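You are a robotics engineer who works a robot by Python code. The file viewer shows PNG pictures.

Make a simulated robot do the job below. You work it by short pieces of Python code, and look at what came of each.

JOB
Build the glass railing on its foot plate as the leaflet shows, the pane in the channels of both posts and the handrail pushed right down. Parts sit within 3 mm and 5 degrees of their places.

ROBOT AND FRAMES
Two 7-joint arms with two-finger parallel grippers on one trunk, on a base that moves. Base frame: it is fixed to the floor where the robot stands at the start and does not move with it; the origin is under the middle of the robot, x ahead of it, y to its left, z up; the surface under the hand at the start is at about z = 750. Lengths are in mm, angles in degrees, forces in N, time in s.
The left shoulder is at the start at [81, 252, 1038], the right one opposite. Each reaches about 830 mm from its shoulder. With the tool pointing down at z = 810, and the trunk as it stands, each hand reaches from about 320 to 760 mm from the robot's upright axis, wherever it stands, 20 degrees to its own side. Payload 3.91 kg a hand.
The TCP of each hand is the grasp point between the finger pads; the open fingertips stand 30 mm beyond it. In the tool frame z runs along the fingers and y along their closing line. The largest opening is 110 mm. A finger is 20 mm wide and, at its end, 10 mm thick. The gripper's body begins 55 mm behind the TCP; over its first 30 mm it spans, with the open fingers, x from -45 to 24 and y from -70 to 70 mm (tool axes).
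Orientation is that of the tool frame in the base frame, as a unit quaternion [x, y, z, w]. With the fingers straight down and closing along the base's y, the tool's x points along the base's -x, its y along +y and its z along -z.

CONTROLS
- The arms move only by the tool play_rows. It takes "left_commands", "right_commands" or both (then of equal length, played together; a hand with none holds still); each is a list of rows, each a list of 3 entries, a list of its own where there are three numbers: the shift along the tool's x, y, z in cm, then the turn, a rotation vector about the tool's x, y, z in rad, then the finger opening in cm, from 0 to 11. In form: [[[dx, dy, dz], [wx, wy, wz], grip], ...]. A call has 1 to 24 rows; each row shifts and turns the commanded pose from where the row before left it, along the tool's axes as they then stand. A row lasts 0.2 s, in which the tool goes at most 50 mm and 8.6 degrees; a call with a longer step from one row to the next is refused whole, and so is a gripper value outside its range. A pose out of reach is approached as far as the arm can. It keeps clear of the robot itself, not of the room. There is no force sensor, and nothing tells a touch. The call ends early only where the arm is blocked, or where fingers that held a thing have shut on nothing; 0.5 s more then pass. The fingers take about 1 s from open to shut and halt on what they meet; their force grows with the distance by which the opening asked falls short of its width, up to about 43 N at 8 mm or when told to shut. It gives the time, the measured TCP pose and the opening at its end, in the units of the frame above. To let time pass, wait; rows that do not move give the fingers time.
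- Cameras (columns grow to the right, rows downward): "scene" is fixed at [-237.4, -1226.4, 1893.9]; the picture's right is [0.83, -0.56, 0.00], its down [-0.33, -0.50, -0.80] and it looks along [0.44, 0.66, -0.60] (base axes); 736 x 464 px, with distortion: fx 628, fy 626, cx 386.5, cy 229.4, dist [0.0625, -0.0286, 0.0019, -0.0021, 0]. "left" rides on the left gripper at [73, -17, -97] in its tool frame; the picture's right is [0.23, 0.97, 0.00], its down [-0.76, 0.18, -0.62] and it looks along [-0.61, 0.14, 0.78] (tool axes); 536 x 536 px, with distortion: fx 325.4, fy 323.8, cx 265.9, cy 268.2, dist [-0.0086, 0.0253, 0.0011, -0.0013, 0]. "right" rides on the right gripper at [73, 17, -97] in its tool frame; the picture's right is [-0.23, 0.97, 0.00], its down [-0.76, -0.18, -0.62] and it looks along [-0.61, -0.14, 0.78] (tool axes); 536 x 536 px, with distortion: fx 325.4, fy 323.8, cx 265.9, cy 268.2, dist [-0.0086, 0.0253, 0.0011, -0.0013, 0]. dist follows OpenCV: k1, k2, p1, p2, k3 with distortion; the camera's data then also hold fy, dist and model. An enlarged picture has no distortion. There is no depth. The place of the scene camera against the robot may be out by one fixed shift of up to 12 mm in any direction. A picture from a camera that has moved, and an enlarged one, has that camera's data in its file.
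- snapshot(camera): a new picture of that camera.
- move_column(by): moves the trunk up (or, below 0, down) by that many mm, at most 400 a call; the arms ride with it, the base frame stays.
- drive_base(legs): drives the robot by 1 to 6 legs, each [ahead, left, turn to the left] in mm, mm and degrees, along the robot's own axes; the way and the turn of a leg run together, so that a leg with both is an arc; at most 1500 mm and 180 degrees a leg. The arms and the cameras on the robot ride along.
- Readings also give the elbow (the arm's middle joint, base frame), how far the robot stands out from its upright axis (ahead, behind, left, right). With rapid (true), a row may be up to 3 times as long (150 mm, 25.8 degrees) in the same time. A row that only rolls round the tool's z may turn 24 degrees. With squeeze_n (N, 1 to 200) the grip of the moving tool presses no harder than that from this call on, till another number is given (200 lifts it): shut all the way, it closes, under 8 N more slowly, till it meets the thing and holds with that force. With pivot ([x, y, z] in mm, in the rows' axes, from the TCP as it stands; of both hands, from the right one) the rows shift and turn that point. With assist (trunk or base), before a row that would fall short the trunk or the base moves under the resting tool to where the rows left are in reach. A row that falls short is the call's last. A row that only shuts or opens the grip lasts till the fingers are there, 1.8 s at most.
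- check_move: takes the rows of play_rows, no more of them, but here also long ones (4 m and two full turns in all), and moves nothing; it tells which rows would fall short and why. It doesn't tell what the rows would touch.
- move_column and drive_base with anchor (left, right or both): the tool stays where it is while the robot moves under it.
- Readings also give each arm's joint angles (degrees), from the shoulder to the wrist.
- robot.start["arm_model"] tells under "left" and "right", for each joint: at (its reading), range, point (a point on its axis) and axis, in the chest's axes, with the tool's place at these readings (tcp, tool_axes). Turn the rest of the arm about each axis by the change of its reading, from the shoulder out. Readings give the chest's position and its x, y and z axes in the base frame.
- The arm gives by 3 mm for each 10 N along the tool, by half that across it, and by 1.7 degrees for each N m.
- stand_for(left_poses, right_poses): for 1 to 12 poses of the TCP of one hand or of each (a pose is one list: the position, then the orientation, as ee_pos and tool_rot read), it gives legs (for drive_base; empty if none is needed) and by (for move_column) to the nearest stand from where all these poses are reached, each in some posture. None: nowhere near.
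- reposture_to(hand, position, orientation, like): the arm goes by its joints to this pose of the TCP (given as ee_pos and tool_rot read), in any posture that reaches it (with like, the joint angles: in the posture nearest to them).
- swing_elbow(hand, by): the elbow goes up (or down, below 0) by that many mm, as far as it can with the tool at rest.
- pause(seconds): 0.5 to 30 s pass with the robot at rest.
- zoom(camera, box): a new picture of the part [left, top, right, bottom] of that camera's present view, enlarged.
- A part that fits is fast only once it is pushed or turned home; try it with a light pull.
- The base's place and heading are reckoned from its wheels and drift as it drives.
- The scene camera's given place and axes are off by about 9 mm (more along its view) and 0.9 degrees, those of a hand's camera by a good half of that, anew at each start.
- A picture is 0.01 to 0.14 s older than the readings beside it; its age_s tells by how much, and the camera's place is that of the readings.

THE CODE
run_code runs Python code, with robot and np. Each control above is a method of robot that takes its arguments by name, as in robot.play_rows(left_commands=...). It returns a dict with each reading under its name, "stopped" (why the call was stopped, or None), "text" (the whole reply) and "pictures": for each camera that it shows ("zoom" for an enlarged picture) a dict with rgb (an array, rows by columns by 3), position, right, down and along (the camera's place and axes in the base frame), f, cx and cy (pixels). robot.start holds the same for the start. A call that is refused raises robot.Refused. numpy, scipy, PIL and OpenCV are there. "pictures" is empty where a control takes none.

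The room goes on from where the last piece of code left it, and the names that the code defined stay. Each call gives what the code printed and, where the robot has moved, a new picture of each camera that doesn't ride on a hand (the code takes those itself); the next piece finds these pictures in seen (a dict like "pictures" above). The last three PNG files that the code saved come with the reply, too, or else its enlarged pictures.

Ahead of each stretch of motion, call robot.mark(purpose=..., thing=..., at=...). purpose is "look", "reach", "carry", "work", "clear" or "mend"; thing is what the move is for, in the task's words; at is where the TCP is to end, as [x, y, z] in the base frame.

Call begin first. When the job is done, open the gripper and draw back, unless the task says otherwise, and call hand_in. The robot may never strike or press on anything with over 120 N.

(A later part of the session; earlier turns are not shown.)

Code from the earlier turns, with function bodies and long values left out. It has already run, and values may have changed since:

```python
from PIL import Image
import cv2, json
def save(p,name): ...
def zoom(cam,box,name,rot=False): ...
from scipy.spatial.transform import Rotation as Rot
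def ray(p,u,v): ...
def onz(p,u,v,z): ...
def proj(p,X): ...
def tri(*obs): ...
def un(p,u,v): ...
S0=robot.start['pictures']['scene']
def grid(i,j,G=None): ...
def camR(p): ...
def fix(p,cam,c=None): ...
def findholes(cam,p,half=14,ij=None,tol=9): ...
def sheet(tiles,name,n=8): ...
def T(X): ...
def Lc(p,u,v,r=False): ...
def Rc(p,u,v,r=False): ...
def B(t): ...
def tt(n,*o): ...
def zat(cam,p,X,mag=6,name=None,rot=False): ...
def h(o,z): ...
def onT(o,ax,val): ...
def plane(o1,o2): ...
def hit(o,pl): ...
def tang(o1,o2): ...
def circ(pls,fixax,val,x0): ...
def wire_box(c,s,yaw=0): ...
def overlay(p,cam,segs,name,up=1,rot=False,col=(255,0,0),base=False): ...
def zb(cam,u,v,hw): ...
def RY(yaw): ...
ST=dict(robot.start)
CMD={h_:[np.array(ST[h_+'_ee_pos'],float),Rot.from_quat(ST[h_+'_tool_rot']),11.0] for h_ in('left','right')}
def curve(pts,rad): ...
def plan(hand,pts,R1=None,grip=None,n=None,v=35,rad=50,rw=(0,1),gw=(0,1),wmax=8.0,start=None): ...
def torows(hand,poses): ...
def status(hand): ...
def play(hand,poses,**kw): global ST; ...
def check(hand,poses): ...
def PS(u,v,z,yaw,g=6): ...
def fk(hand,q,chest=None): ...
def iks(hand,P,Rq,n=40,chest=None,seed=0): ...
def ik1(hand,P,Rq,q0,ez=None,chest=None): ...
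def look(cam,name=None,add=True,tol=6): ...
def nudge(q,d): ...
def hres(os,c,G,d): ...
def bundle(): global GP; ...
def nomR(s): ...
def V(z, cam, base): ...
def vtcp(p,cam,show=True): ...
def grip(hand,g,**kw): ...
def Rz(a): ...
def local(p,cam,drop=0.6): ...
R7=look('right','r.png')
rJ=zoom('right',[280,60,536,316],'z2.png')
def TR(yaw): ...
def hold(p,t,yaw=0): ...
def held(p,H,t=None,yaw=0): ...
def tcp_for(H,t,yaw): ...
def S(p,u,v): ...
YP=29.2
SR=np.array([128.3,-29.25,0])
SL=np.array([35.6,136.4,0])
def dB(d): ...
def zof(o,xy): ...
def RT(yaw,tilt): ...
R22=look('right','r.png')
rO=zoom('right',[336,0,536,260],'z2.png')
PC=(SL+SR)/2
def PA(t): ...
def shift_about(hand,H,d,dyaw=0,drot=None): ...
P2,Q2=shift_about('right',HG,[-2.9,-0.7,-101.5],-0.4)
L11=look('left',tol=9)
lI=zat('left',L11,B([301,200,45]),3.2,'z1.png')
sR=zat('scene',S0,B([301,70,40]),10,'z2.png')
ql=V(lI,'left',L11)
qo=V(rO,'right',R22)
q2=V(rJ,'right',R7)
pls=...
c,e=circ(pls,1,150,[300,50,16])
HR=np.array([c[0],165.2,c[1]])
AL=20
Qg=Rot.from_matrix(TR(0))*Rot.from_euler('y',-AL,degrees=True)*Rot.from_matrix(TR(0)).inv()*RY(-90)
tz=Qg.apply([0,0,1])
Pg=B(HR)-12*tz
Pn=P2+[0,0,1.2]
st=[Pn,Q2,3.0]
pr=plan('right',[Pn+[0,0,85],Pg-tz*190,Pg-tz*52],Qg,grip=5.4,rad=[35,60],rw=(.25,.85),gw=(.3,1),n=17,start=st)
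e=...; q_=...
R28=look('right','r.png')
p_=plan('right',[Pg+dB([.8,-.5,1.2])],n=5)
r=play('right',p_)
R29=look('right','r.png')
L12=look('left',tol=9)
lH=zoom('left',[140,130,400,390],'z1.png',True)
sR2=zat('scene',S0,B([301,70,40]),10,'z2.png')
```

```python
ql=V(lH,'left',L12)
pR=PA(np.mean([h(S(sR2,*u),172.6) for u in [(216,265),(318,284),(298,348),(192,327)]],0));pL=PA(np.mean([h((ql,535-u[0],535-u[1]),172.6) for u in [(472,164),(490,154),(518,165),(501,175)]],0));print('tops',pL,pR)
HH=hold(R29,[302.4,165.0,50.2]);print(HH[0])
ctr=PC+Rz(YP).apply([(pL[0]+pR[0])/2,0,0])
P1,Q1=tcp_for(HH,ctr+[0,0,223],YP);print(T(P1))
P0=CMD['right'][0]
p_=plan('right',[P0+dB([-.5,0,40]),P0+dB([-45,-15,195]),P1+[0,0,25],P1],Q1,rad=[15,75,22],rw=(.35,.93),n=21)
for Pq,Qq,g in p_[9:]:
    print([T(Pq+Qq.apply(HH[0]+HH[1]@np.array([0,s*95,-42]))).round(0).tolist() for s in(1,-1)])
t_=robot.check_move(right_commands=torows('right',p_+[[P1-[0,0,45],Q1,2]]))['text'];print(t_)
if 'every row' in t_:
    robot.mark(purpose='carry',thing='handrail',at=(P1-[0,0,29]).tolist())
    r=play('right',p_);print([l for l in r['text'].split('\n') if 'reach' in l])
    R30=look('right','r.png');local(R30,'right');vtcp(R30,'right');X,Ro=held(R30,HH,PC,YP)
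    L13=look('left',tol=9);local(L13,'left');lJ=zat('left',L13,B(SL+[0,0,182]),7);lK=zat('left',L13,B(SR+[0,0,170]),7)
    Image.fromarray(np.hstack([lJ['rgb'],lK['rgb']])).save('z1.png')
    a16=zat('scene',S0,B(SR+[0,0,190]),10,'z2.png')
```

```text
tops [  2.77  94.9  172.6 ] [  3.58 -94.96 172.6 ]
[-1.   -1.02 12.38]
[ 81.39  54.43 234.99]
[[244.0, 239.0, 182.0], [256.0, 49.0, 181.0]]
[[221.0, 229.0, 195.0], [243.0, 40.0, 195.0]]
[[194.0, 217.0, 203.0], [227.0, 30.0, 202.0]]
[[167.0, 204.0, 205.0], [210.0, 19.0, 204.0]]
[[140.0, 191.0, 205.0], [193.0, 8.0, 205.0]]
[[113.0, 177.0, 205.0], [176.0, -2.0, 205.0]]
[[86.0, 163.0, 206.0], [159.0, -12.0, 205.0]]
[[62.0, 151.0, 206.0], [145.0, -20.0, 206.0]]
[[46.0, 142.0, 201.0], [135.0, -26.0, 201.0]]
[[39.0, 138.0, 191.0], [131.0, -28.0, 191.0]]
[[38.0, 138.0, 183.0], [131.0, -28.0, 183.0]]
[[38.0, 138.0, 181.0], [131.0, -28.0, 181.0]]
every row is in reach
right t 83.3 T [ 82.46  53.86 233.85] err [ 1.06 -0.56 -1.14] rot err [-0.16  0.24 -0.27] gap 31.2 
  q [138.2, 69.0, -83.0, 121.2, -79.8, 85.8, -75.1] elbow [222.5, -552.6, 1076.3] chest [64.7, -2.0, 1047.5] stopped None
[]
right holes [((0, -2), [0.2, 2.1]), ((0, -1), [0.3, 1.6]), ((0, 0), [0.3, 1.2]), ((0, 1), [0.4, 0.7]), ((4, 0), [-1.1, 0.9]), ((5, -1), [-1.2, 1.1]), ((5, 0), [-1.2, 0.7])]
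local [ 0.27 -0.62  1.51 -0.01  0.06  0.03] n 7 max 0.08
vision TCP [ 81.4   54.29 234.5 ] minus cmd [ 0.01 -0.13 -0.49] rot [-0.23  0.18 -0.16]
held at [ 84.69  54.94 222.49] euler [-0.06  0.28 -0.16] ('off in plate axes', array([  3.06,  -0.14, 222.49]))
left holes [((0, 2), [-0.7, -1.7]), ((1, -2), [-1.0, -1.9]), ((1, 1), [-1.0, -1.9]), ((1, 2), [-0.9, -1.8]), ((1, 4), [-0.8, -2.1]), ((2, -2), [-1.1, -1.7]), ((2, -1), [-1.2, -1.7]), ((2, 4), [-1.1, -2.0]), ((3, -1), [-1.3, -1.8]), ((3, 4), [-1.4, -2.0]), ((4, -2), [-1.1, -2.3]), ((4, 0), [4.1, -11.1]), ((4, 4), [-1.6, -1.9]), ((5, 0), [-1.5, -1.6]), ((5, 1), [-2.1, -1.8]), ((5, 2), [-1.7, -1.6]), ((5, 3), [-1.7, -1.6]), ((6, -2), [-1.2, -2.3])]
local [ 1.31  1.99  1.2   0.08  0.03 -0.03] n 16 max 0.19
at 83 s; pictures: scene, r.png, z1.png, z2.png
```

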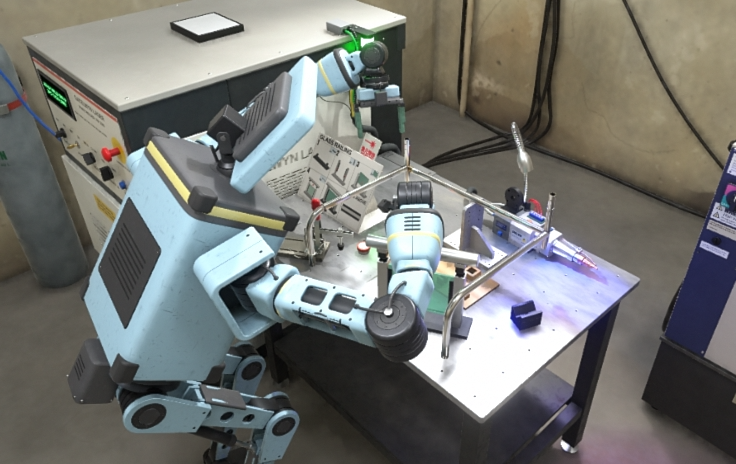

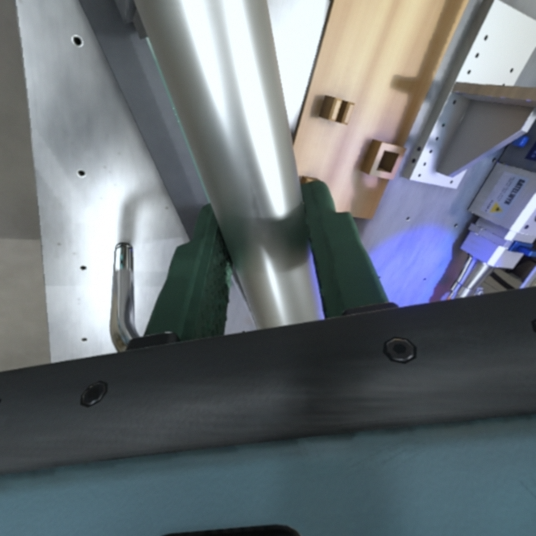

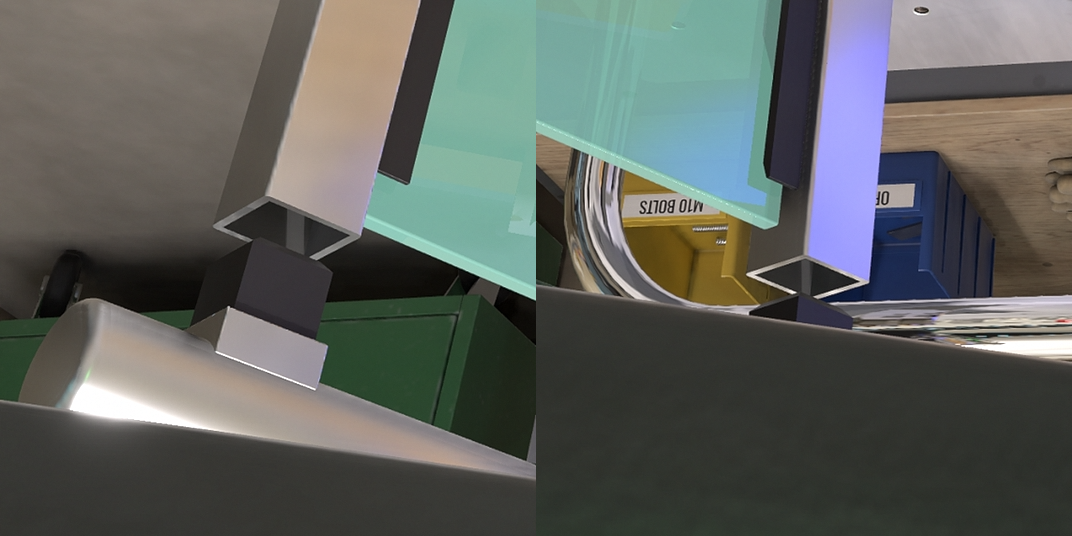

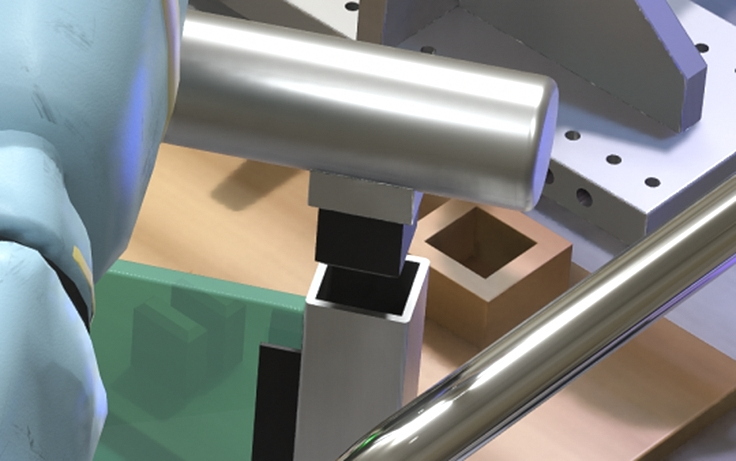

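```python
qj=V(lJ,'left',L13);qk=V(lK,'left',L13)
zc=222.5-21.7
print('L post',[PA(h((qj,*u),172.6)) for u in [(214,226),(361,236),(268,196)]])
print('L collar',[PA(h((qj,*u),zc)) for u in [(228,307),(328,345)]])
print('R post left cam',[PA(h((qk,u[0]-536,u[1]),172.6)) for u in [(746,274),(868,283),(806,255)]])
print('R plug left cam',[PA(h((qk,u[0]-536,u[1]),zc-17)) for u in [(750,311),(853,318),(800,294)]])
print('L plug left cam',[PA(h((qj,*u),zc-17)) for u in [(209,263),(333,270),(253,239)]])
print('R post scene',[PA(h(S(a16,*u),172.6)) for u in [(304,304),(409,322),(429,258)]])
print('R collar scene',[PA(h(S(a16,*u),zc)) for u in [(308,205),(411,224)]])
print('R plug scene',[PA(h(S(a16,*u),zc-17)) for u in [(315,260),(400,277)]])
```

```text
L post [array([ -9.76, 106.26, 172.6 ]), array([ 14.62,  82.06, 172.6 ]), array([ 14.97, 106.27, 172.6 ])]
L collar [array([ 16.19, 108.43, 200.8 ]), array([ 16.53,  83.96, 200.8 ])]
R post left cam [array([-10.69, -83.96, 172.6 ]), array([  13.36, -108.13,  172.6 ]), array([ 14.41, -83.75, 172.6 ])]
R plug left cam [array([ -7.3 , -84.29, 183.8 ]), array([  13.13, -104.07,  183.8 ]), array([ 14.52, -83.09, 183.8 ])]
L plug left cam [array([ -4.48, 106.98, 183.8 ]), array([ 16.42,  87.37, 183.8 ]), array([ 15.63, 107.09, 183.8 ])]
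R post scene [array([ -9.79, -82.52, 172.6 ]), array([  -8.83, -107.59,  172.6 ]), array([  15.53, -107.27,  172.6 ])]
R collar scene [array([ -7.41, -81.31, 200.8 ]), array([  -7.09, -105.78,  200.8 ])]
R plug scene [array([ -6.43, -83.77, 183.8 ]), array([  -6.57, -104.2 ,  183.8 ])]
at 83 s; pictures: none, as the robot has not moved
```

```python
P,Q=shift_about('right',HH,[-1.5,-1.5,0],0)
robot.mark(purpose='work',thing='handrail',at=(P-[0,0,28.3]).tolist())
play('right',[[P-[0,0,z],Q,2.0] for z in (1.5,4,8,12,16)])
R31=look('right');local(R31,'right');vtcp(R31,'right');X,Ro=held(R31,HH,PC,YP)
if X[2]<208:
    P3,Q3=shift_about('right',HH,[-2.2,0,-12.5],0)
    play('right',plan('right',[P3],Q3,n=4))
    R31=look('right');local(R31,'right');vtcp(R31,'right');X,Ro=held(R31,HH,PC,YP)
lJ=zat('left',L13,B(SL+[0,0,182]),7);lK=zat('left',L13,B(SR+[0,0,170]),7)
Image.fromarray(np.hstack([lJ['rgb'],lK['rgb']])).save('z1.png')
a17=zat('scene',S0,B(SR+[0,0,175]),10,'z2.png')
```

```text
right t 84.6 T [ 80.49  51.87 218.35] err [-0.33 -0.51 -0.64] rot err [-0.17  0.22 -0.17] gap 31.2 
  q [136.3, 70.1, -83.6, 122.4, -81.5, 84.0, -75.3] elbow [218.6, -557.8, 1071.8] chest [64.9, -2.0, 1047.5] stopped None
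right holes [((0, -2), [0.4, -1.1]), ((0, -1), [0.4, -0.9]), ((0, 0), [0.5, -0.8]), ((0, 1), [0.6, -0.8]), ((4, -1), [0.9, -1.0]), ((4, 0), [0.6, -0.8]), ((5, -1), [0.8, -0.9]), ((5, 0), [0.7, -1.0])]
local [-0.48  0.16  0.08  0.09  0.02  0.01] n 8 max 0.11
vision TCP [ 80.46  52.22 218.46] minus cmd [-0.35 -0.16 -0.53] rot [-0.19  0.17 -0.2 ]
held at [ 83.75  52.88 206.45] euler [-0.04  0.25 -0.2 ] ('off in plate axes', array([  1.23,  -1.49, 206.45]))
right t 85.8 T [ 80.1   50.21 207.55] err [ 1.2  -1.1   1.06] rot err [-0.02  0.27 -0.15] gap 31.2 
  q [134.9, 71.0, -84.0, 123.4, -82.7, 82.5, -75.4] elbow [214.5, -558.7, 1067.1] chest [64.9, -1.9, 1047.5] stopped None
right holes [((0, -1), [-0.5, 0.3]), ((0, 0), [-0.7, 0.3]), ((0, 1), [-0.7, 0.2]), ((4, -1), [-0.7, 0.9]), ((4, 0), [-0.7, 0.7]), ((5, -1), [-0.8, 1.0]), ((5, 0), [-0.7, 0.7])]
local [ 0.67  0.11 -0.09 -0.05 -0.02 -0.06] n 7 max 0.16
vision TCP [ 79.06  51.59 206.74] minus cmd [0.17 0.28 0.25] rot [-0.04  0.08 -0.18]
held at [ 82.38  52.27 194.75] euler [ 0.02  0.08 -0.18] ('off in plate axes', array([ -0.26,  -1.35, 194.75]))
at 86 s; pictures: scene, z1.png, z2.png
```

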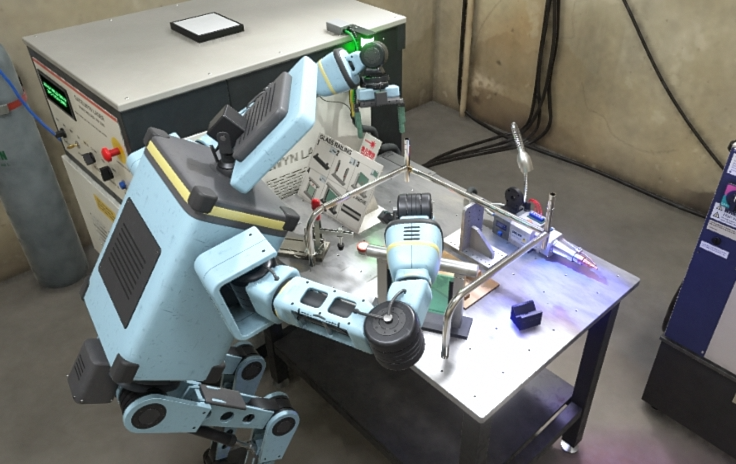

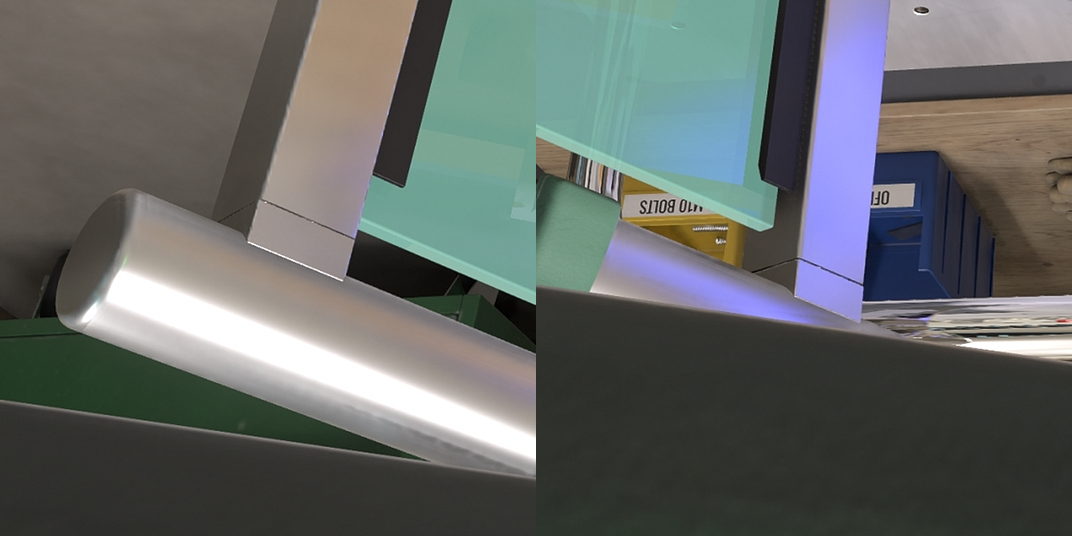

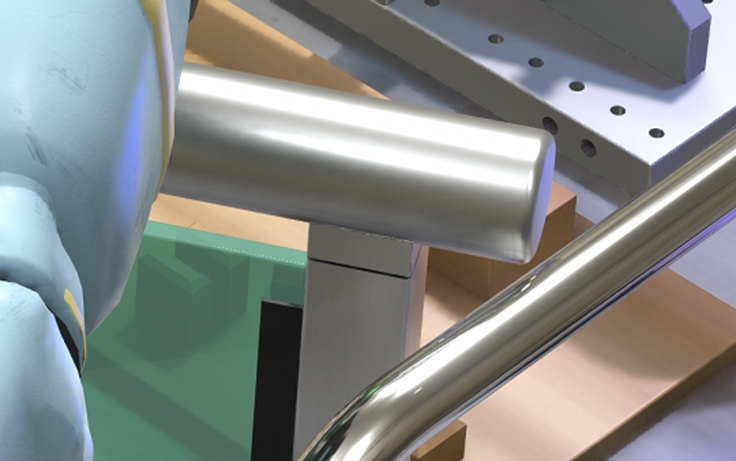

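```python
Pn=CMD['right'][0].copy();Qn=CMD['right'][1]
def off(u,z): return Pn+dB(Rz(YP).apply([u,0,z]))
robot.mark(purpose='work',thing='handrail',at=Pn.tolist())
play('right',[[off(0.07*z,-z),Qn,2.0] for z in (2,6,10,13,14)])
R32=look('right','r.png');local(R32,'right');vtcp(R32,'right');X,Ro=held(R32,HH,PC,YP)
lJ=zat('left',L13,B(SL+[0,0,182]),7);lK=zat('left',L13,B(SR+[0,0,170]),7)
Image.fromarray(np.hstack([lJ['rgb'],lK['rgb']])).save('z1.png')
a18=zat('scene',S0,B(SR+[0,0,175]),10,'z2.png');b18=zat('scene',S0,B(SR+[0,0,30]),12)
```

```text
right t 86.8 T [ 79.16  51.8  206.25] err [-0.6   0.01 13.76] rot err [ 0.57 -0.63 -0.21] gap 31.2 
  q [134.1, 71.4, -83.7, 123.5, -83.3, 81.5, -75.8] elbow [212.6, -559.4, 1061.1] chest [64.0, 0.4, 1048.3] stopped None
right holes [((0, -1), [0.6, 0.8]), ((0, 0), [0.6, 0.8]), ((0, 1), [0.5, 0.6]), ((4, -1), [0.6, 1.2]), ((4, 0), [0.2, 1.3]), ((5, -1), [0.4, 1.5]), ((5, 0), [0.1, 1.3])]
local [-0.18 -1.08  0.45  0.06  0.02 -0.07] n 7 max 0.11
vision TCP [ 79.47  52.11 205.9 ] minus cmd [-0.28  0.32 13.41] rot [ 0.47 -0.7  -0.15]
held at [ 82.96  52.87 193.96] euler [-0.08 -0.84 -0.15] ('off in plate axes', array([  0.54,  -1.1 , 193.96]))
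at 87 s; pictures: scene, r.png, z1.png, z2.png
```

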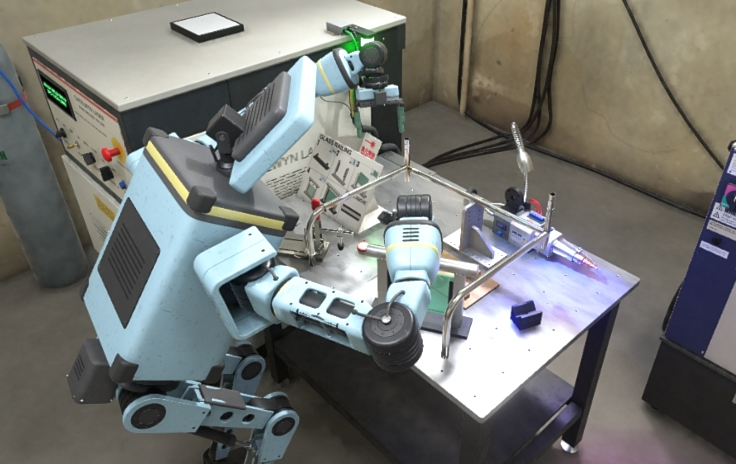

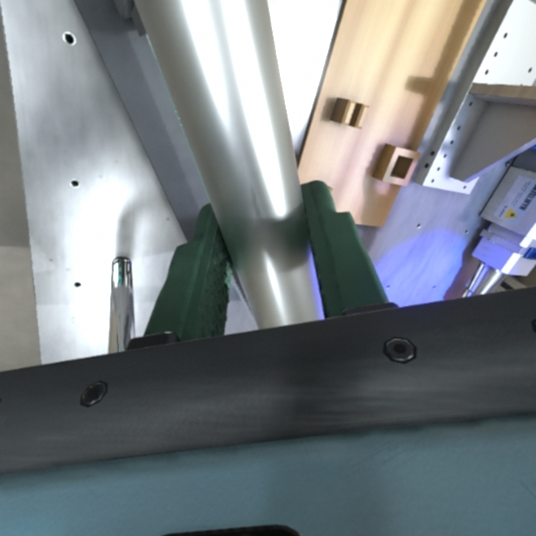

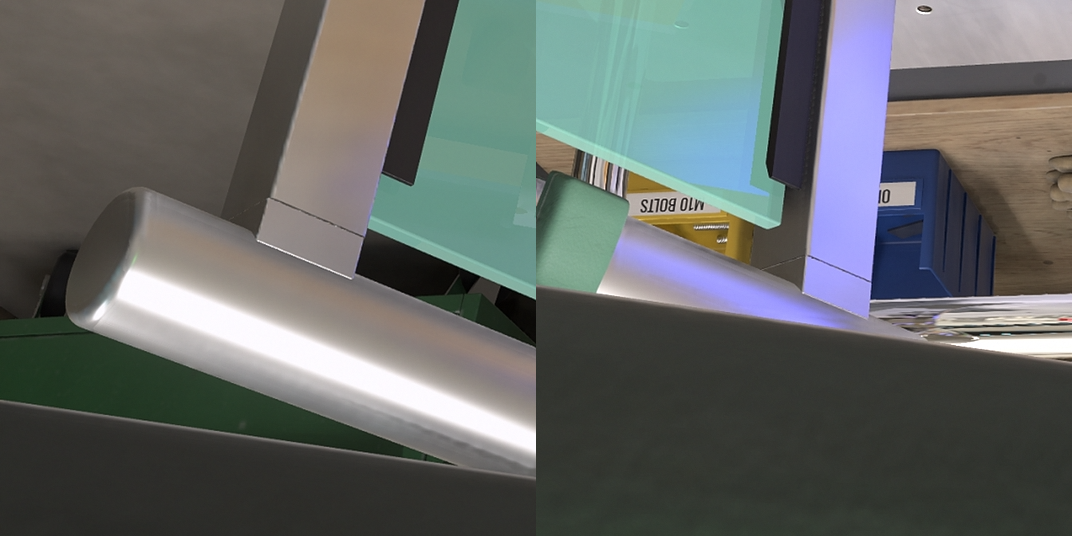

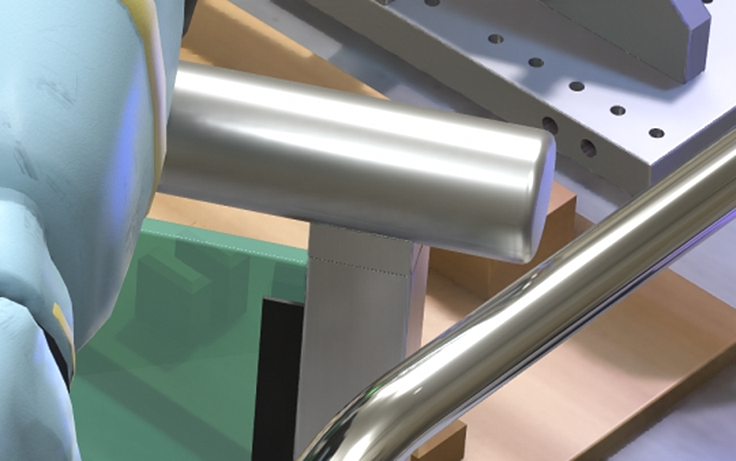

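```python
robot.mark(purpose='work',thing='handrail',at=off(-1,2).tolist())
play('right',[[off(u,z),Qn,2.0] for u,z in ((0.2,-9),(-.6,-3),(-1,0.5),(-1,1.8))])
R33=look('right');local(R33,'right');vtcp(R33,'right');X,Ro=held(R33,HH,PC,YP)
lJ=zat('left',L13,B(SL+[0,0,182]),7);lK=zat('left',L13,B(SL+[0,0,30]),7)
Image.fromarray(np.hstack([lJ['rgb'],lK['rgb']])).save('z1.png')
a19=zat('scene',S0,B(SR+[0,0,175]),10,'z2.png');b19=zat('scene',S0,B(SR+[0,0,30]),12)
Image.fromarray(np.hstack([cv2.resize(a['rgb'][180:461,280:580],None,fx=2,fy=2,interpolation=cv2.INTER_CUBIC) for a in(b18,b19)])).save('z3.png')
```

```text
right t 87.9 T [ 78.88  50.22 205.75] err [ 0.86 -0.6  -2.54] rot err [ 0.04 -0.13 -0.18] gap 31.0 
  q [134.2, 71.3, -83.2, 123.5, -82.8, 82.6, -75.5] elbow [211.5, -558.8, 1067.1] chest [64.9, -1.8, 1047.9] stopped None
right holes [((0, -1), [-1.1, -1.8]), ((0, 0), [-1.1, -1.4]), ((0, 1), [-1.1, -1.1]), ((4, -1), [-0.8, -1.2]), ((4, 0), [-1.0, -1.0]), ((5, -1), [-1.3, -0.9]), ((5, 0), [-1.2, -1.1])]
local [ 0.21  0.91 -0.75  0.07 -0.11 -0.01] n 7 max 0.1
vision TCP [ 78.23  50.97 206.9 ] minus cmd [ 0.21  0.15 -1.39] rot [ 0.16 -0.18 -0.16]
held at [ 81.61  51.68 194.92] euler [ 0.01 -0.24 -0.16] ('off in plate axes', array([ -1.22,  -1.48, 194.92]))
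at 88 s; pictures: scene, z1.png, z2.png, z3.png
```

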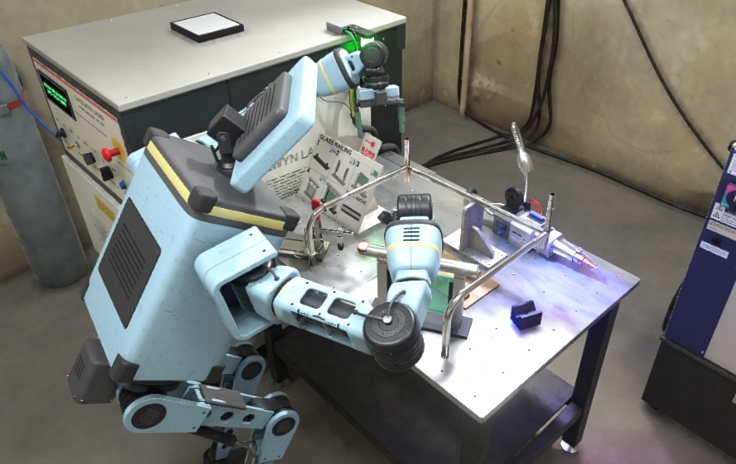

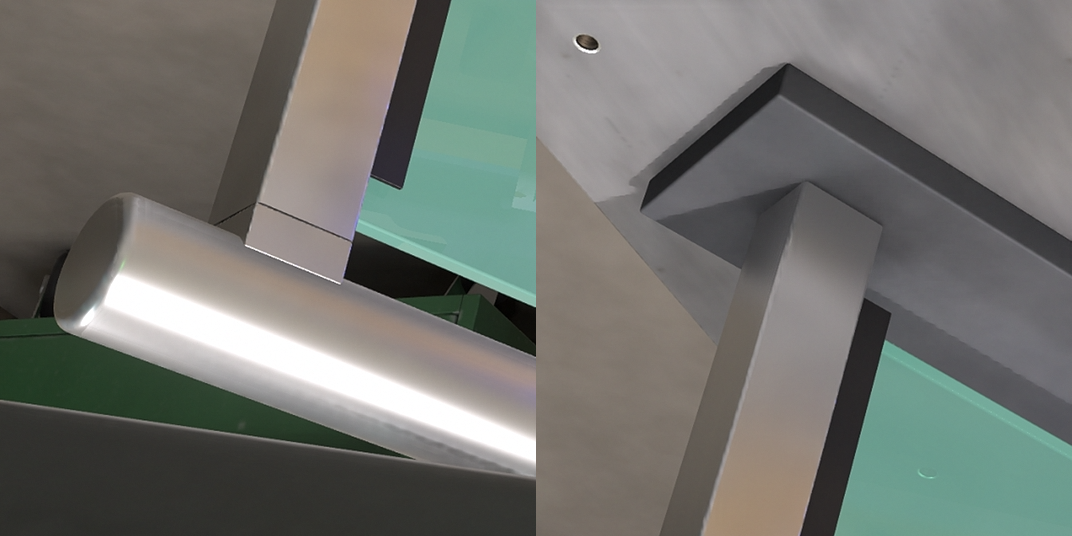

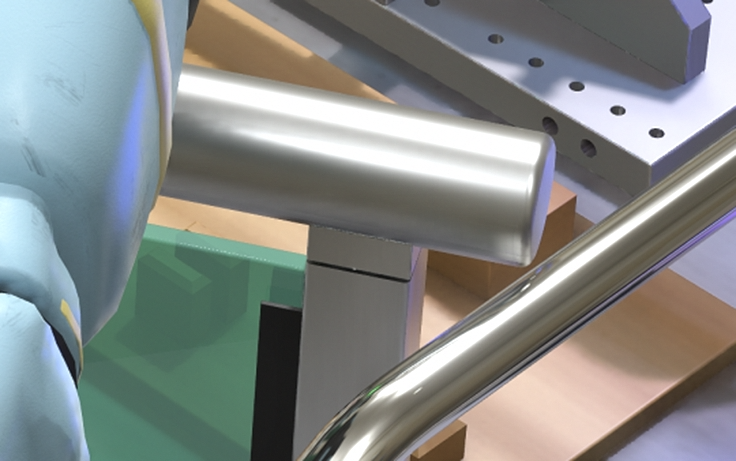

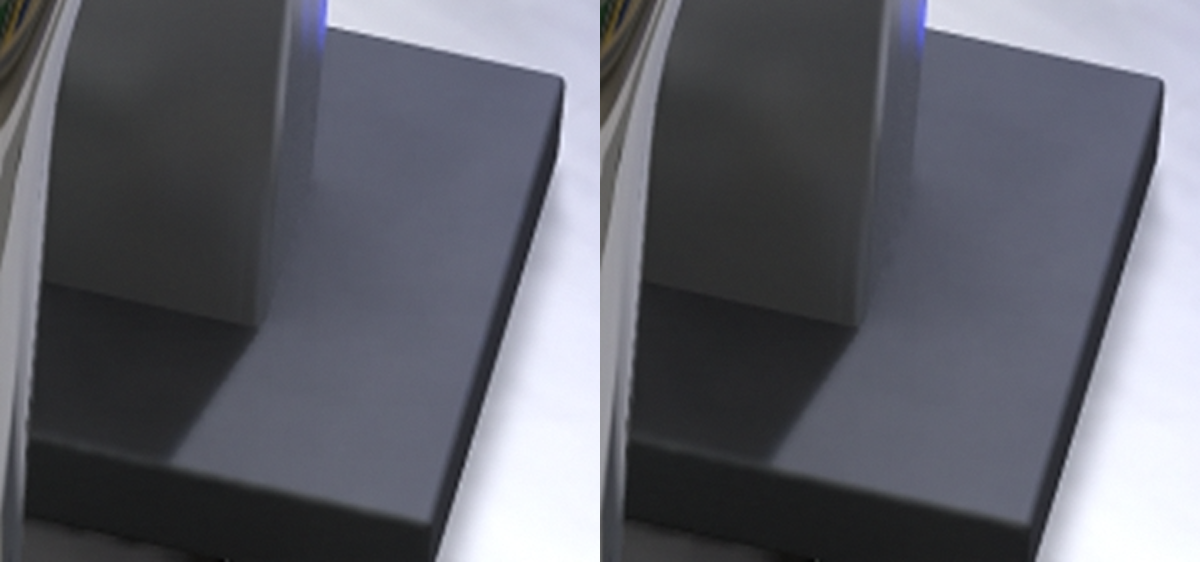

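```python
robot.mark(purpose='work',thing='handrail',at=off(-1,5).tolist())
play('right',[[off(u,z),Qn,2.0] for u,z in ((-1,3.3),(-1,4.8))])
R34=look('right');local(R34,'right');vtcp(R34,'right');X,Ro=held(R34,HH,PC,YP)
lJ=zat('left',L13,B(SL+[0,0,182]),7);lK=zat('left',L13,B(SL+[0,0,30]),7)
Image.fromarray(np.hstack([lJ['rgb'],lK['rgb']])).save('z1.png')
a20=zat('scene',S0,B(SR+[0,0,175]),10,'z2.png')
```

```text
right t 88.6 T [ 77.81  50.51 209.05] err [-0.21 -0.31 -2.24] rot err [ 0.11 -0.02 -0.31] gap 31.0 
  q [134.5, 71.2, -83.0, 123.5, -82.5, 83.0, -75.4] elbow [214.2, -559.3, 1065.0] chest [65.1, -1.9, 1048.0] stopped None
right holes [((0, -2), [0.2, 0.6]), ((0, -1), [0.3, 0.4]), ((0, 0), [0.3, 0.2]), ((0, 1), [0.4, -0.1]), ((4, -1), [0.2, -0.0]), ((4, 0), [-0.2, 0.0]), ((5, -1), [0.3, -0.1]), ((5, 0), [0.1, -0.2])]
local [ 0.29 -0.19  0.95  0.05  0.1   0.  ] n 8 max 0.1
vision TCP [ 77.99  51.09 209.31] minus cmd [-0.03  0.27 -1.98] rot [ 0.11 -0.05 -0.19]
held at [ 81.34  51.8  197.33] euler [ 0.05 -0.1  -0.19] ('off in plate axes', array([ -1.4 ,  -1.25, 197.33]))
at 89 s; pictures: scene, z1.png, z2.png
```

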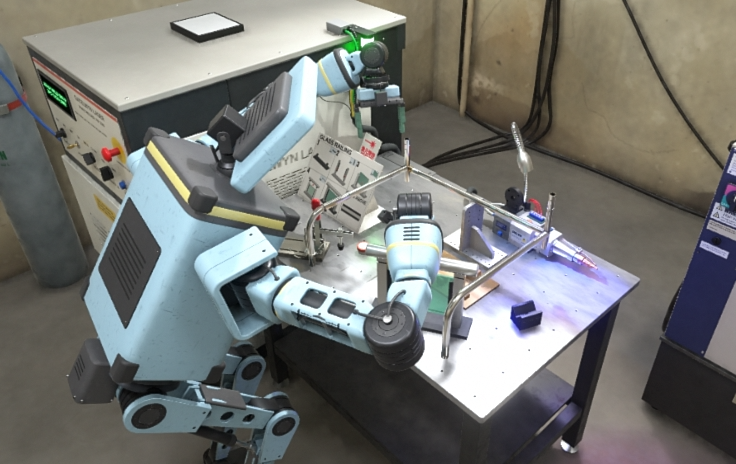

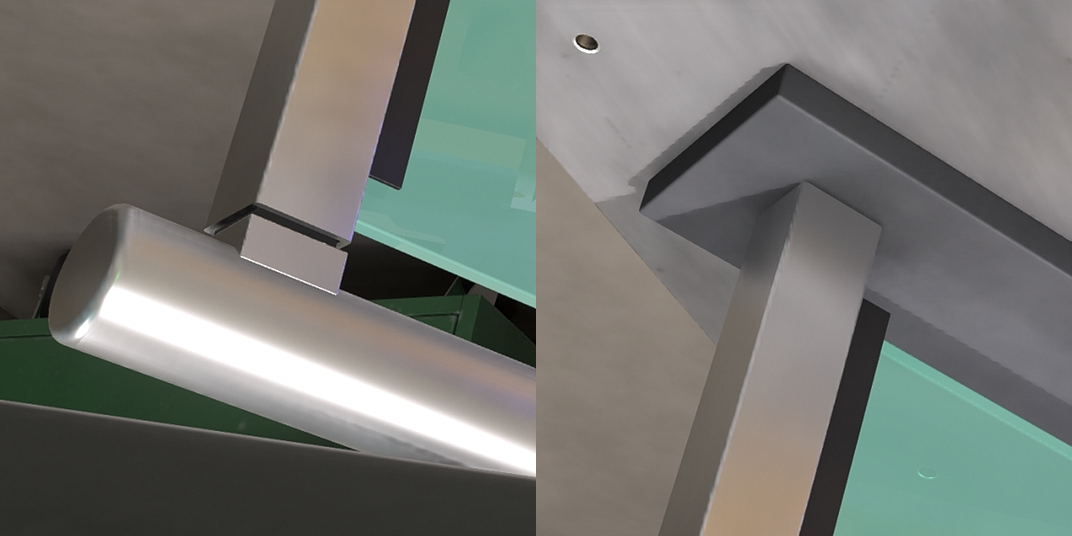

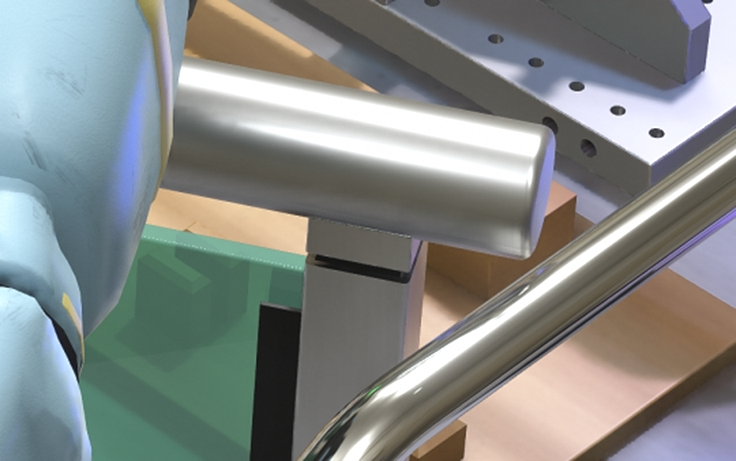

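```python
robot.mark(purpose='work',thing='handrail',at=off(-1,0).tolist())
play('right',[[off(-1,z),Qn,2.0] for z in (9,14,15,12,6,0,-6,-12,-17,-20.5,-22)])
R35=look('right','r.png');local(R35,'right');vtcp(R35,'right');X,Ro=held(R35,HH,PC,YP)
lJ=zat('left',L13,B(SL+[0,0,182]),7);lK=zat('left',L13,B(SL+[0,0,30]),7)
Image.fromarray(np.hstack([lJ['rgb'],lK['rgb']])).save('z1.png')
a21=zat('scene',S0,B(SR+[0,0,175]),10,'z2.png')
```

```text
right t 91.0 T [ 79.33  50.45 204.95] err [ 1.3  -0.37 20.46] rot err [ 1.11 -1.99 -0.54] gap 31.0 
  q [134.2, 72.5, -84.3, 124.4, -84.1, 79.8, -75.8] elbow [205.4, -562.8, 1065.3] chest [62.5, 0.1, 1048.0] stopped None
right holes [((0, -1), [-0.6, 0.8]), ((0, 0), [-0.6, 0.8]), ((0, 1), [-0.5, 0.7]), ((4, 0), [-1.0, 0.9]), ((5, -1), [-1.0, 1.0]), ((5, 0), [-1.1, 0.9])]
local [ 0.62 -0.69  0.22  0.01 -0.01 -0.01] n 6 max 0.04
vision TCP [ 78.89  51.46 205.34] minus cmd [ 0.87  0.64 20.85] rot [ 1.07 -2.14 -0.38]
held at [ 82.71  52.28 193.5 ] euler [-0.51 -2.34 -0.37] ('off in plate axes', array([  0.03,  -1.5 , 193.5 ]))
at 91 s; pictures: scene, r.png, z1.png, z2.png
```

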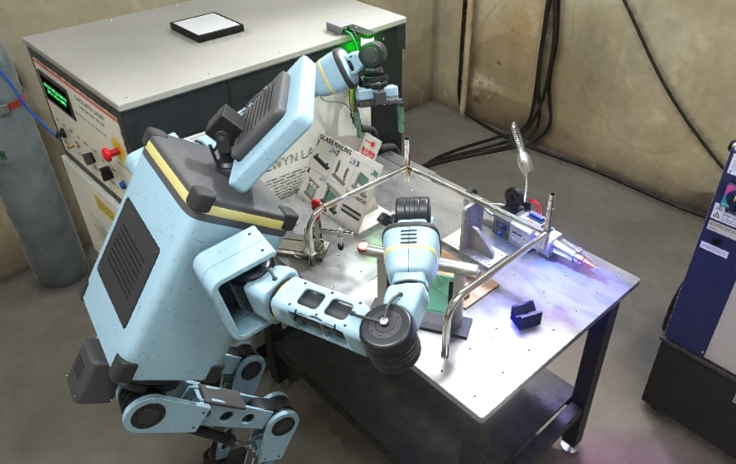

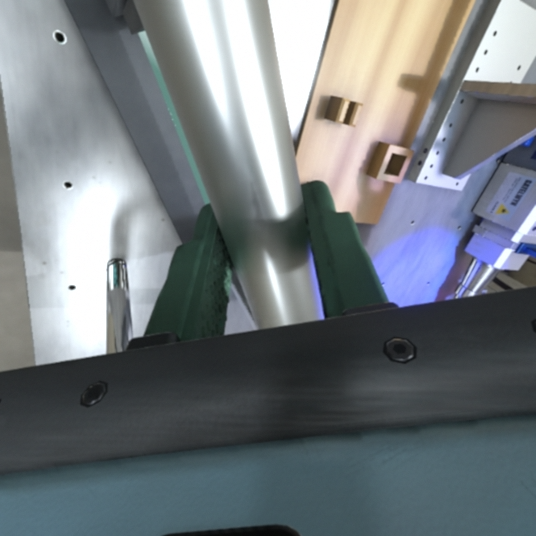

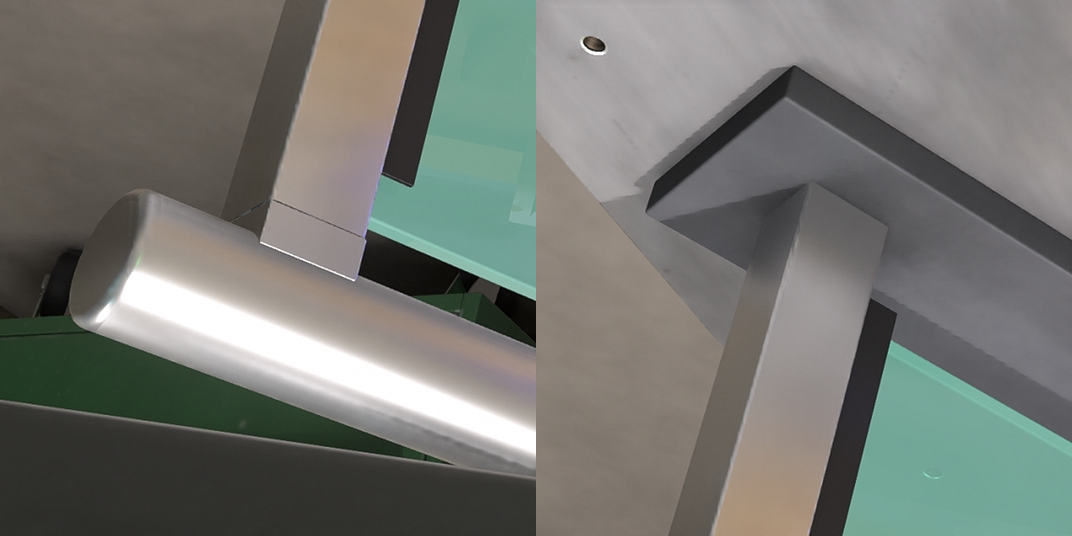

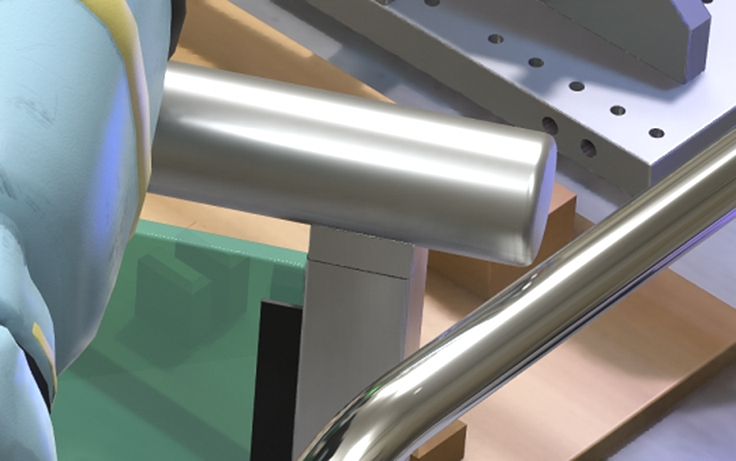

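```python
robot.mark(purpose='work',thing='handrail',at=off(-1,3).tolist())
play('right',[[off(-1,z),Qn,2.0] for z in (-16,-8,-2,1.5,3)])
R36=look('right');local(R36,'right');vtcp(R36,'right');X,Ro=held(R36,HH,PC,YP)
L14=look('left',tol=9);local(L14,'left')
lJ=zat('left',L13,B(SL+[0,0,182]),7);lK=zat('left',L13,B(SL+[0,0,30]),7)
Image.fromarray(np.hstack([lJ['rgb'],lK['rgb']])).save('z1.png')
a22=zat('scene',S0,B(SR+[0,0,175]),10,'z2.png')
```

```text
right t 92.1 T [ 77.41  51.09 206.45] err [-0.61  0.26 -3.04] rot err [-0.07 -0.35 -0.12] gap 31.0 
  q [134.6, 71.3, -83.7, 123.9, -83.2, 82.4, -75.2] elbow [210.8, -560.2, 1065.7] chest [64.9, -2.0, 1048.4] stopped None
right holes [((0, -1), [-0.0, -0.2]), ((0, 0), [-0.1, 0.2]), ((0, 1), [-0.1, 0.5]), ((4, -1), [0.8, 0.5]), ((4, 0), [0.9, 0.6]), ((5, -1), [0.9, 0.6]), ((5, 0), [0.9, 0.6])]
local [-0.18 -0.43 -1.03 -0.02 -0.06 -0.04] n 7 max 0.11
vision TCP [ 78.2   51.13 206.93] minus cmd [ 0.17  0.31 -2.56] rot [-0.03 -0.35 -0.24]
held at [ 81.6   51.8  194.96] euler [-0.24 -0.25 -0.24] ('off in plate axes', array([ -1.17,  -1.38, 194.96]))
left holes [((0, 2), [2.6, 0.2]), ((0, 4), [-6.3, 4.0]), ((1, -2), [2.1, 3.5]), ((1, 1), [1.8, 0.4]), ((1, 2), [1.8, -0.3]), ((1, 4), [1.5, -1.5]), ((2, -2), [1.1, 2.9]), ((2, -1), [1.1, 2.0]), ((2, 4), [0.9, -1.6]), ((3, -1), [0.4, 1.1]), ((3, 4), [0.3, -1.7]), ((4, -2), [-0.2, 1.8]), ((4, -1), [1.3, -1.7]), ((4, 0), [5.7, -9.5]), ((4, 4), [-0.0, -1.8]), ((5, 0), [-0.5, -0.0]), ((5, 1), [-0.9, -0.9]), ((5, 2), [-0.4, -1.0]), ((5, 3), [-0.3, -1.5]), ((6, -2), [-0.6, 0.4])]
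local [ 0.54  2.97  1.33 -0.1   0.16 -0.  ] n 17 max 0.53
at 92 s; pictures: scene, z1.png, z2.png
```

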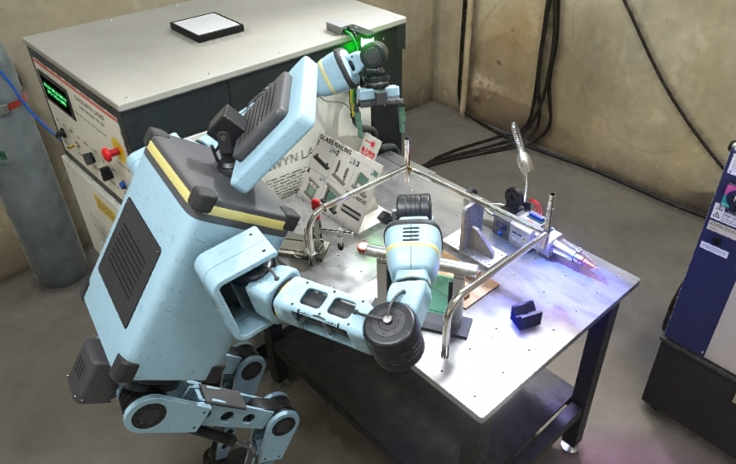

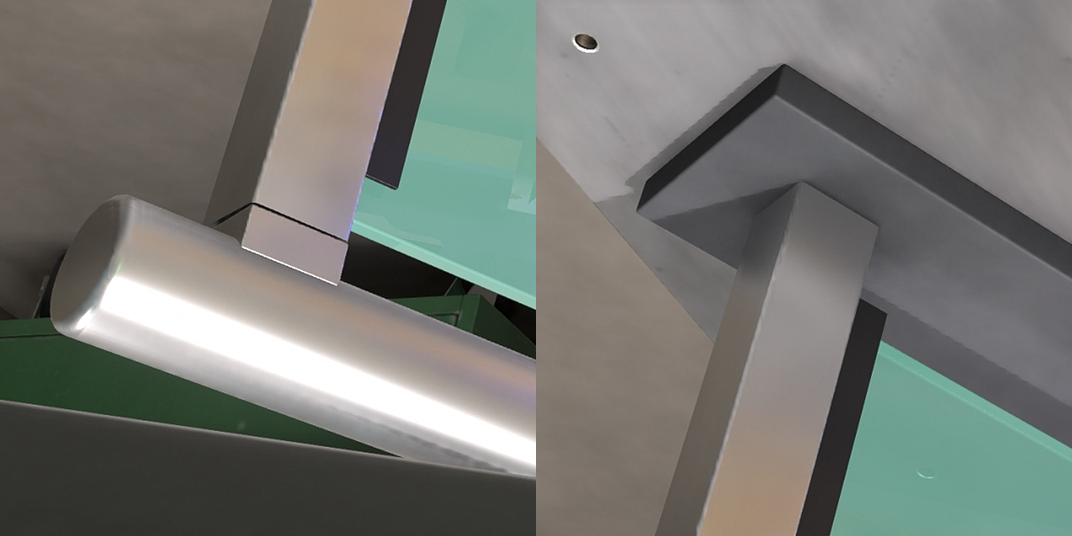

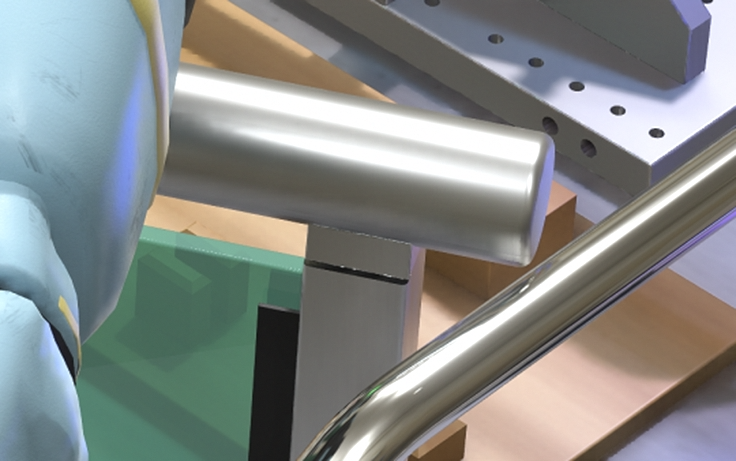

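```python
print('R post top now',PA(h(S(a22,303,265),172.3)),PA(h(S(a22,406,285),172.3)))
robot.mark(purpose='work',thing='handrail',at=off(-1,0).tolist())
play('right',[[off(-.8,z),Qn,2.0] for z in (0,-4,-5,-2,-1.2)])
a23=zat('scene',S0,B(SR+[0,0,175]),10)
robot.mark(purpose='clear',thing='handrail',at=off(-40,120).tolist())
grip('right',4.6)
a24=zat('scene',S0,B(SR+[0,0,175]),10)
Image.fromarray(np.hstack([cv2.resize(a['rgb'][100:400,240:580],None,fx=2,fy=2,interpolation=cv2.INTER_CUBIC) for a in(a23,a24)])).save('z2.png')
L14=look('left',tol=9);local(L14,'left')
lJ=zat('left',L13,B(SL+[0,0,182]),7);lK=zat('left',L13,B(SR+[0,0,170]),7)
Image.fromarray(np.hstack([lJ['rgb'],lK['rgb']])).save('z1.png')
```

```text
R post top now [-13.38 -82.12 172.3 ] [ -13.25 -106.85  172.3 ]
right t 93.4 T [ 77.18  50.92 206.15] err [-1.02  0.    0.86] rot err [-0.01 -0.5  -0.12] gap 31.0 
  q [134.3, 71.5, -83.5, 124.0, -83.4, 82.3, -75.3] elbow [212.0, -560.7, 1066.4] chest [64.5, -1.7, 1048.5] stopped None
right t 94.1 T [ 77.27  49.69 205.15] err [-0.93 -1.23 -0.14] rot err [-0.27  0.02 -0.21] gap 46.1 
  q [134.2, 71.2, -83.6, 123.6, -83.1, 82.7, -75.4] elbow [212.5, -557.5, 1064.5] chest [64.4, -1.8, 1048.6] stopped None
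left holes [((0, 2), [1.1, -3.0]), ((1, -2), [0.6, -4.1]), ((1, 1), [0.8, -3.5]), ((1, 2), [1.0, -3.2]), ((1, 4), [1.2, -3.1]), ((2, -2), [0.5, -4.5]), ((2, -1), [0.7, -4.0]), ((2, 4), [1.1, -3.1]), ((3, 4), [1.0, -3.1]), ((4, -2), [1.2, -5.4]), ((4, -1), [1.9, -7.9]), ((5, 0), [1.1, -4.2]), ((5, 1), [0.7, -4.0]), ((5, 2), [1.1, -3.5]), ((5, 3), [1.0, -3.2]), ((6, -2), [1.7, -5.4])]
local [-0.89  2.45  0.35  0.08  0.08  0.  ] n 15 max 0.56
at 94 s; pictures: scene, z2.png, z1.png
```

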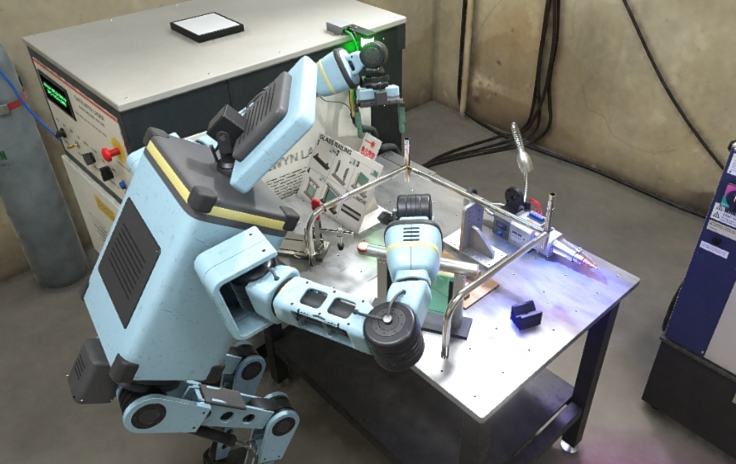

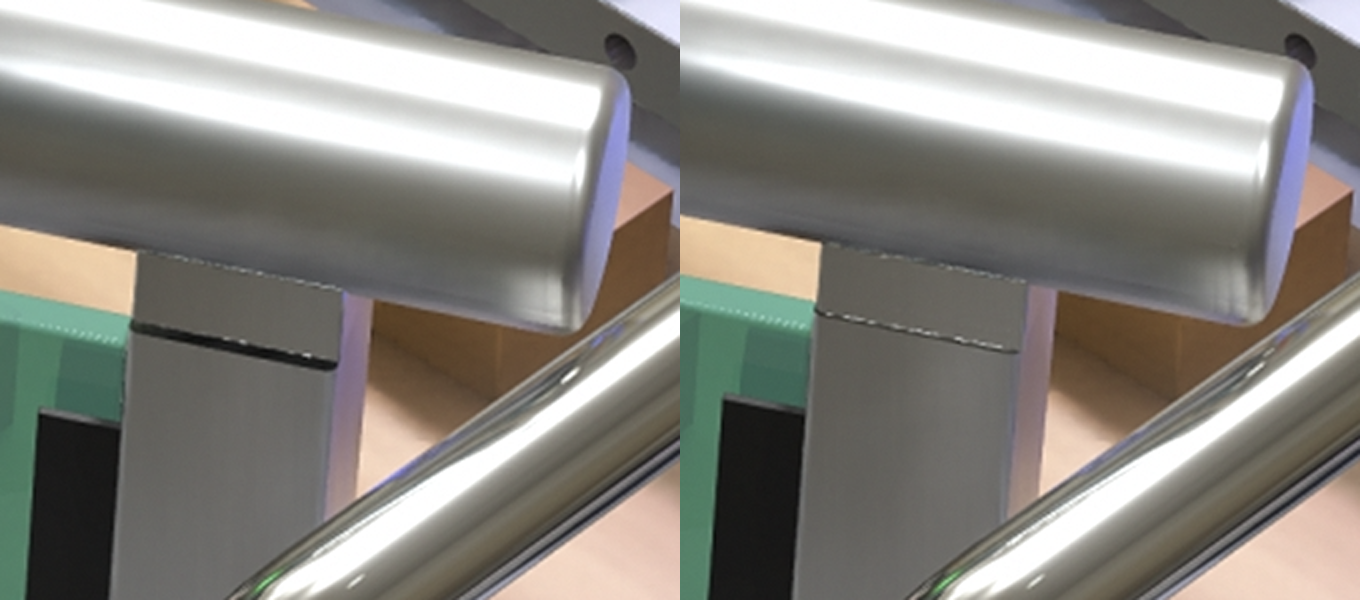

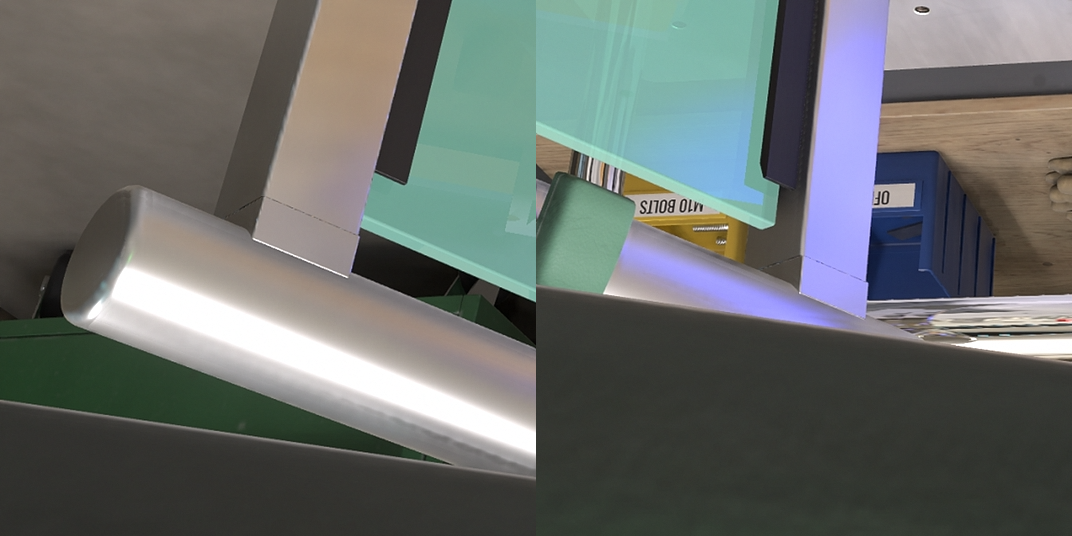

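```python
print('R post top after release',PA(h(S(a24,307.3,255.7),172.3)),PA(h(S(a24,408.8,275.7),172.3)))
qj=V(lJ,'left',L14);qk=V(lK,'left',L14)
print('L',[PA(h((qj,*u),172.3)) for u in [(263,196),(360,236)]],'R',[PA(h((qk,u[0]-536,u[1]),172.3)) for u in [(802,255),(867,282)]])
r=robot.pause(seconds=3);ST.update(r)
a25=zat('scene',S0,B(SR+[0,0,175]),10)
b25=zat('scene',S0,B(SR+[0,0,30]),12)
Image.fromarray(np.hstack([cv2.resize(a['rgb'][100:400,240:580],None,fx=2,fy=2,interpolation=cv2.INTER_CUBIC) for a in(a24,a25)])).save('z2.png')
Image.fromarray(np.hstack([cv2.resize(a['rgb'][180:461,280:580],None,fx=2,fy=2,interpolation=cv2.INTER_CUBIC) for a in(b19,b25)])).save('z3.png')
R37=look('right','r.png');local(R37,'right');vtcp(R37,'right')
```

```text
R post top after release [ -9.79 -82.35 172.3 ] [  -9.77 -106.78  172.3 ]
L [array([ 12.77, 106.73, 172.3 ]), array([ 13.17,  81.88, 172.3 ])] R [array([ 12.15, -83.91, 172.3 ]), array([  12.35, -108.28,  172.3 ])]
right holes [((0, -1), [-1.6, -1.0]), ((0, 0), [-1.5, -1.1]), ((0, 1), [-1.5, -1.3]), ((3, -1), [-2.2, -1.1]), ((4, 0), [-2.8, -0.9]), ((5, -1), [-3.1, -0.6]), ((5, 0), [-3.4, -1.0])]
local [ 1.04  0.9   0.75  0.12 -0.05  0.01] n 7 max 0.19
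vision TCP [ 77.67  50.93 205.09] minus cmd [-0.52  0.01 -0.2 ] rot [-0.21  0.12 -0.24]
at 97 s; pictures: scene, z2.png, z3.png, r.png
```

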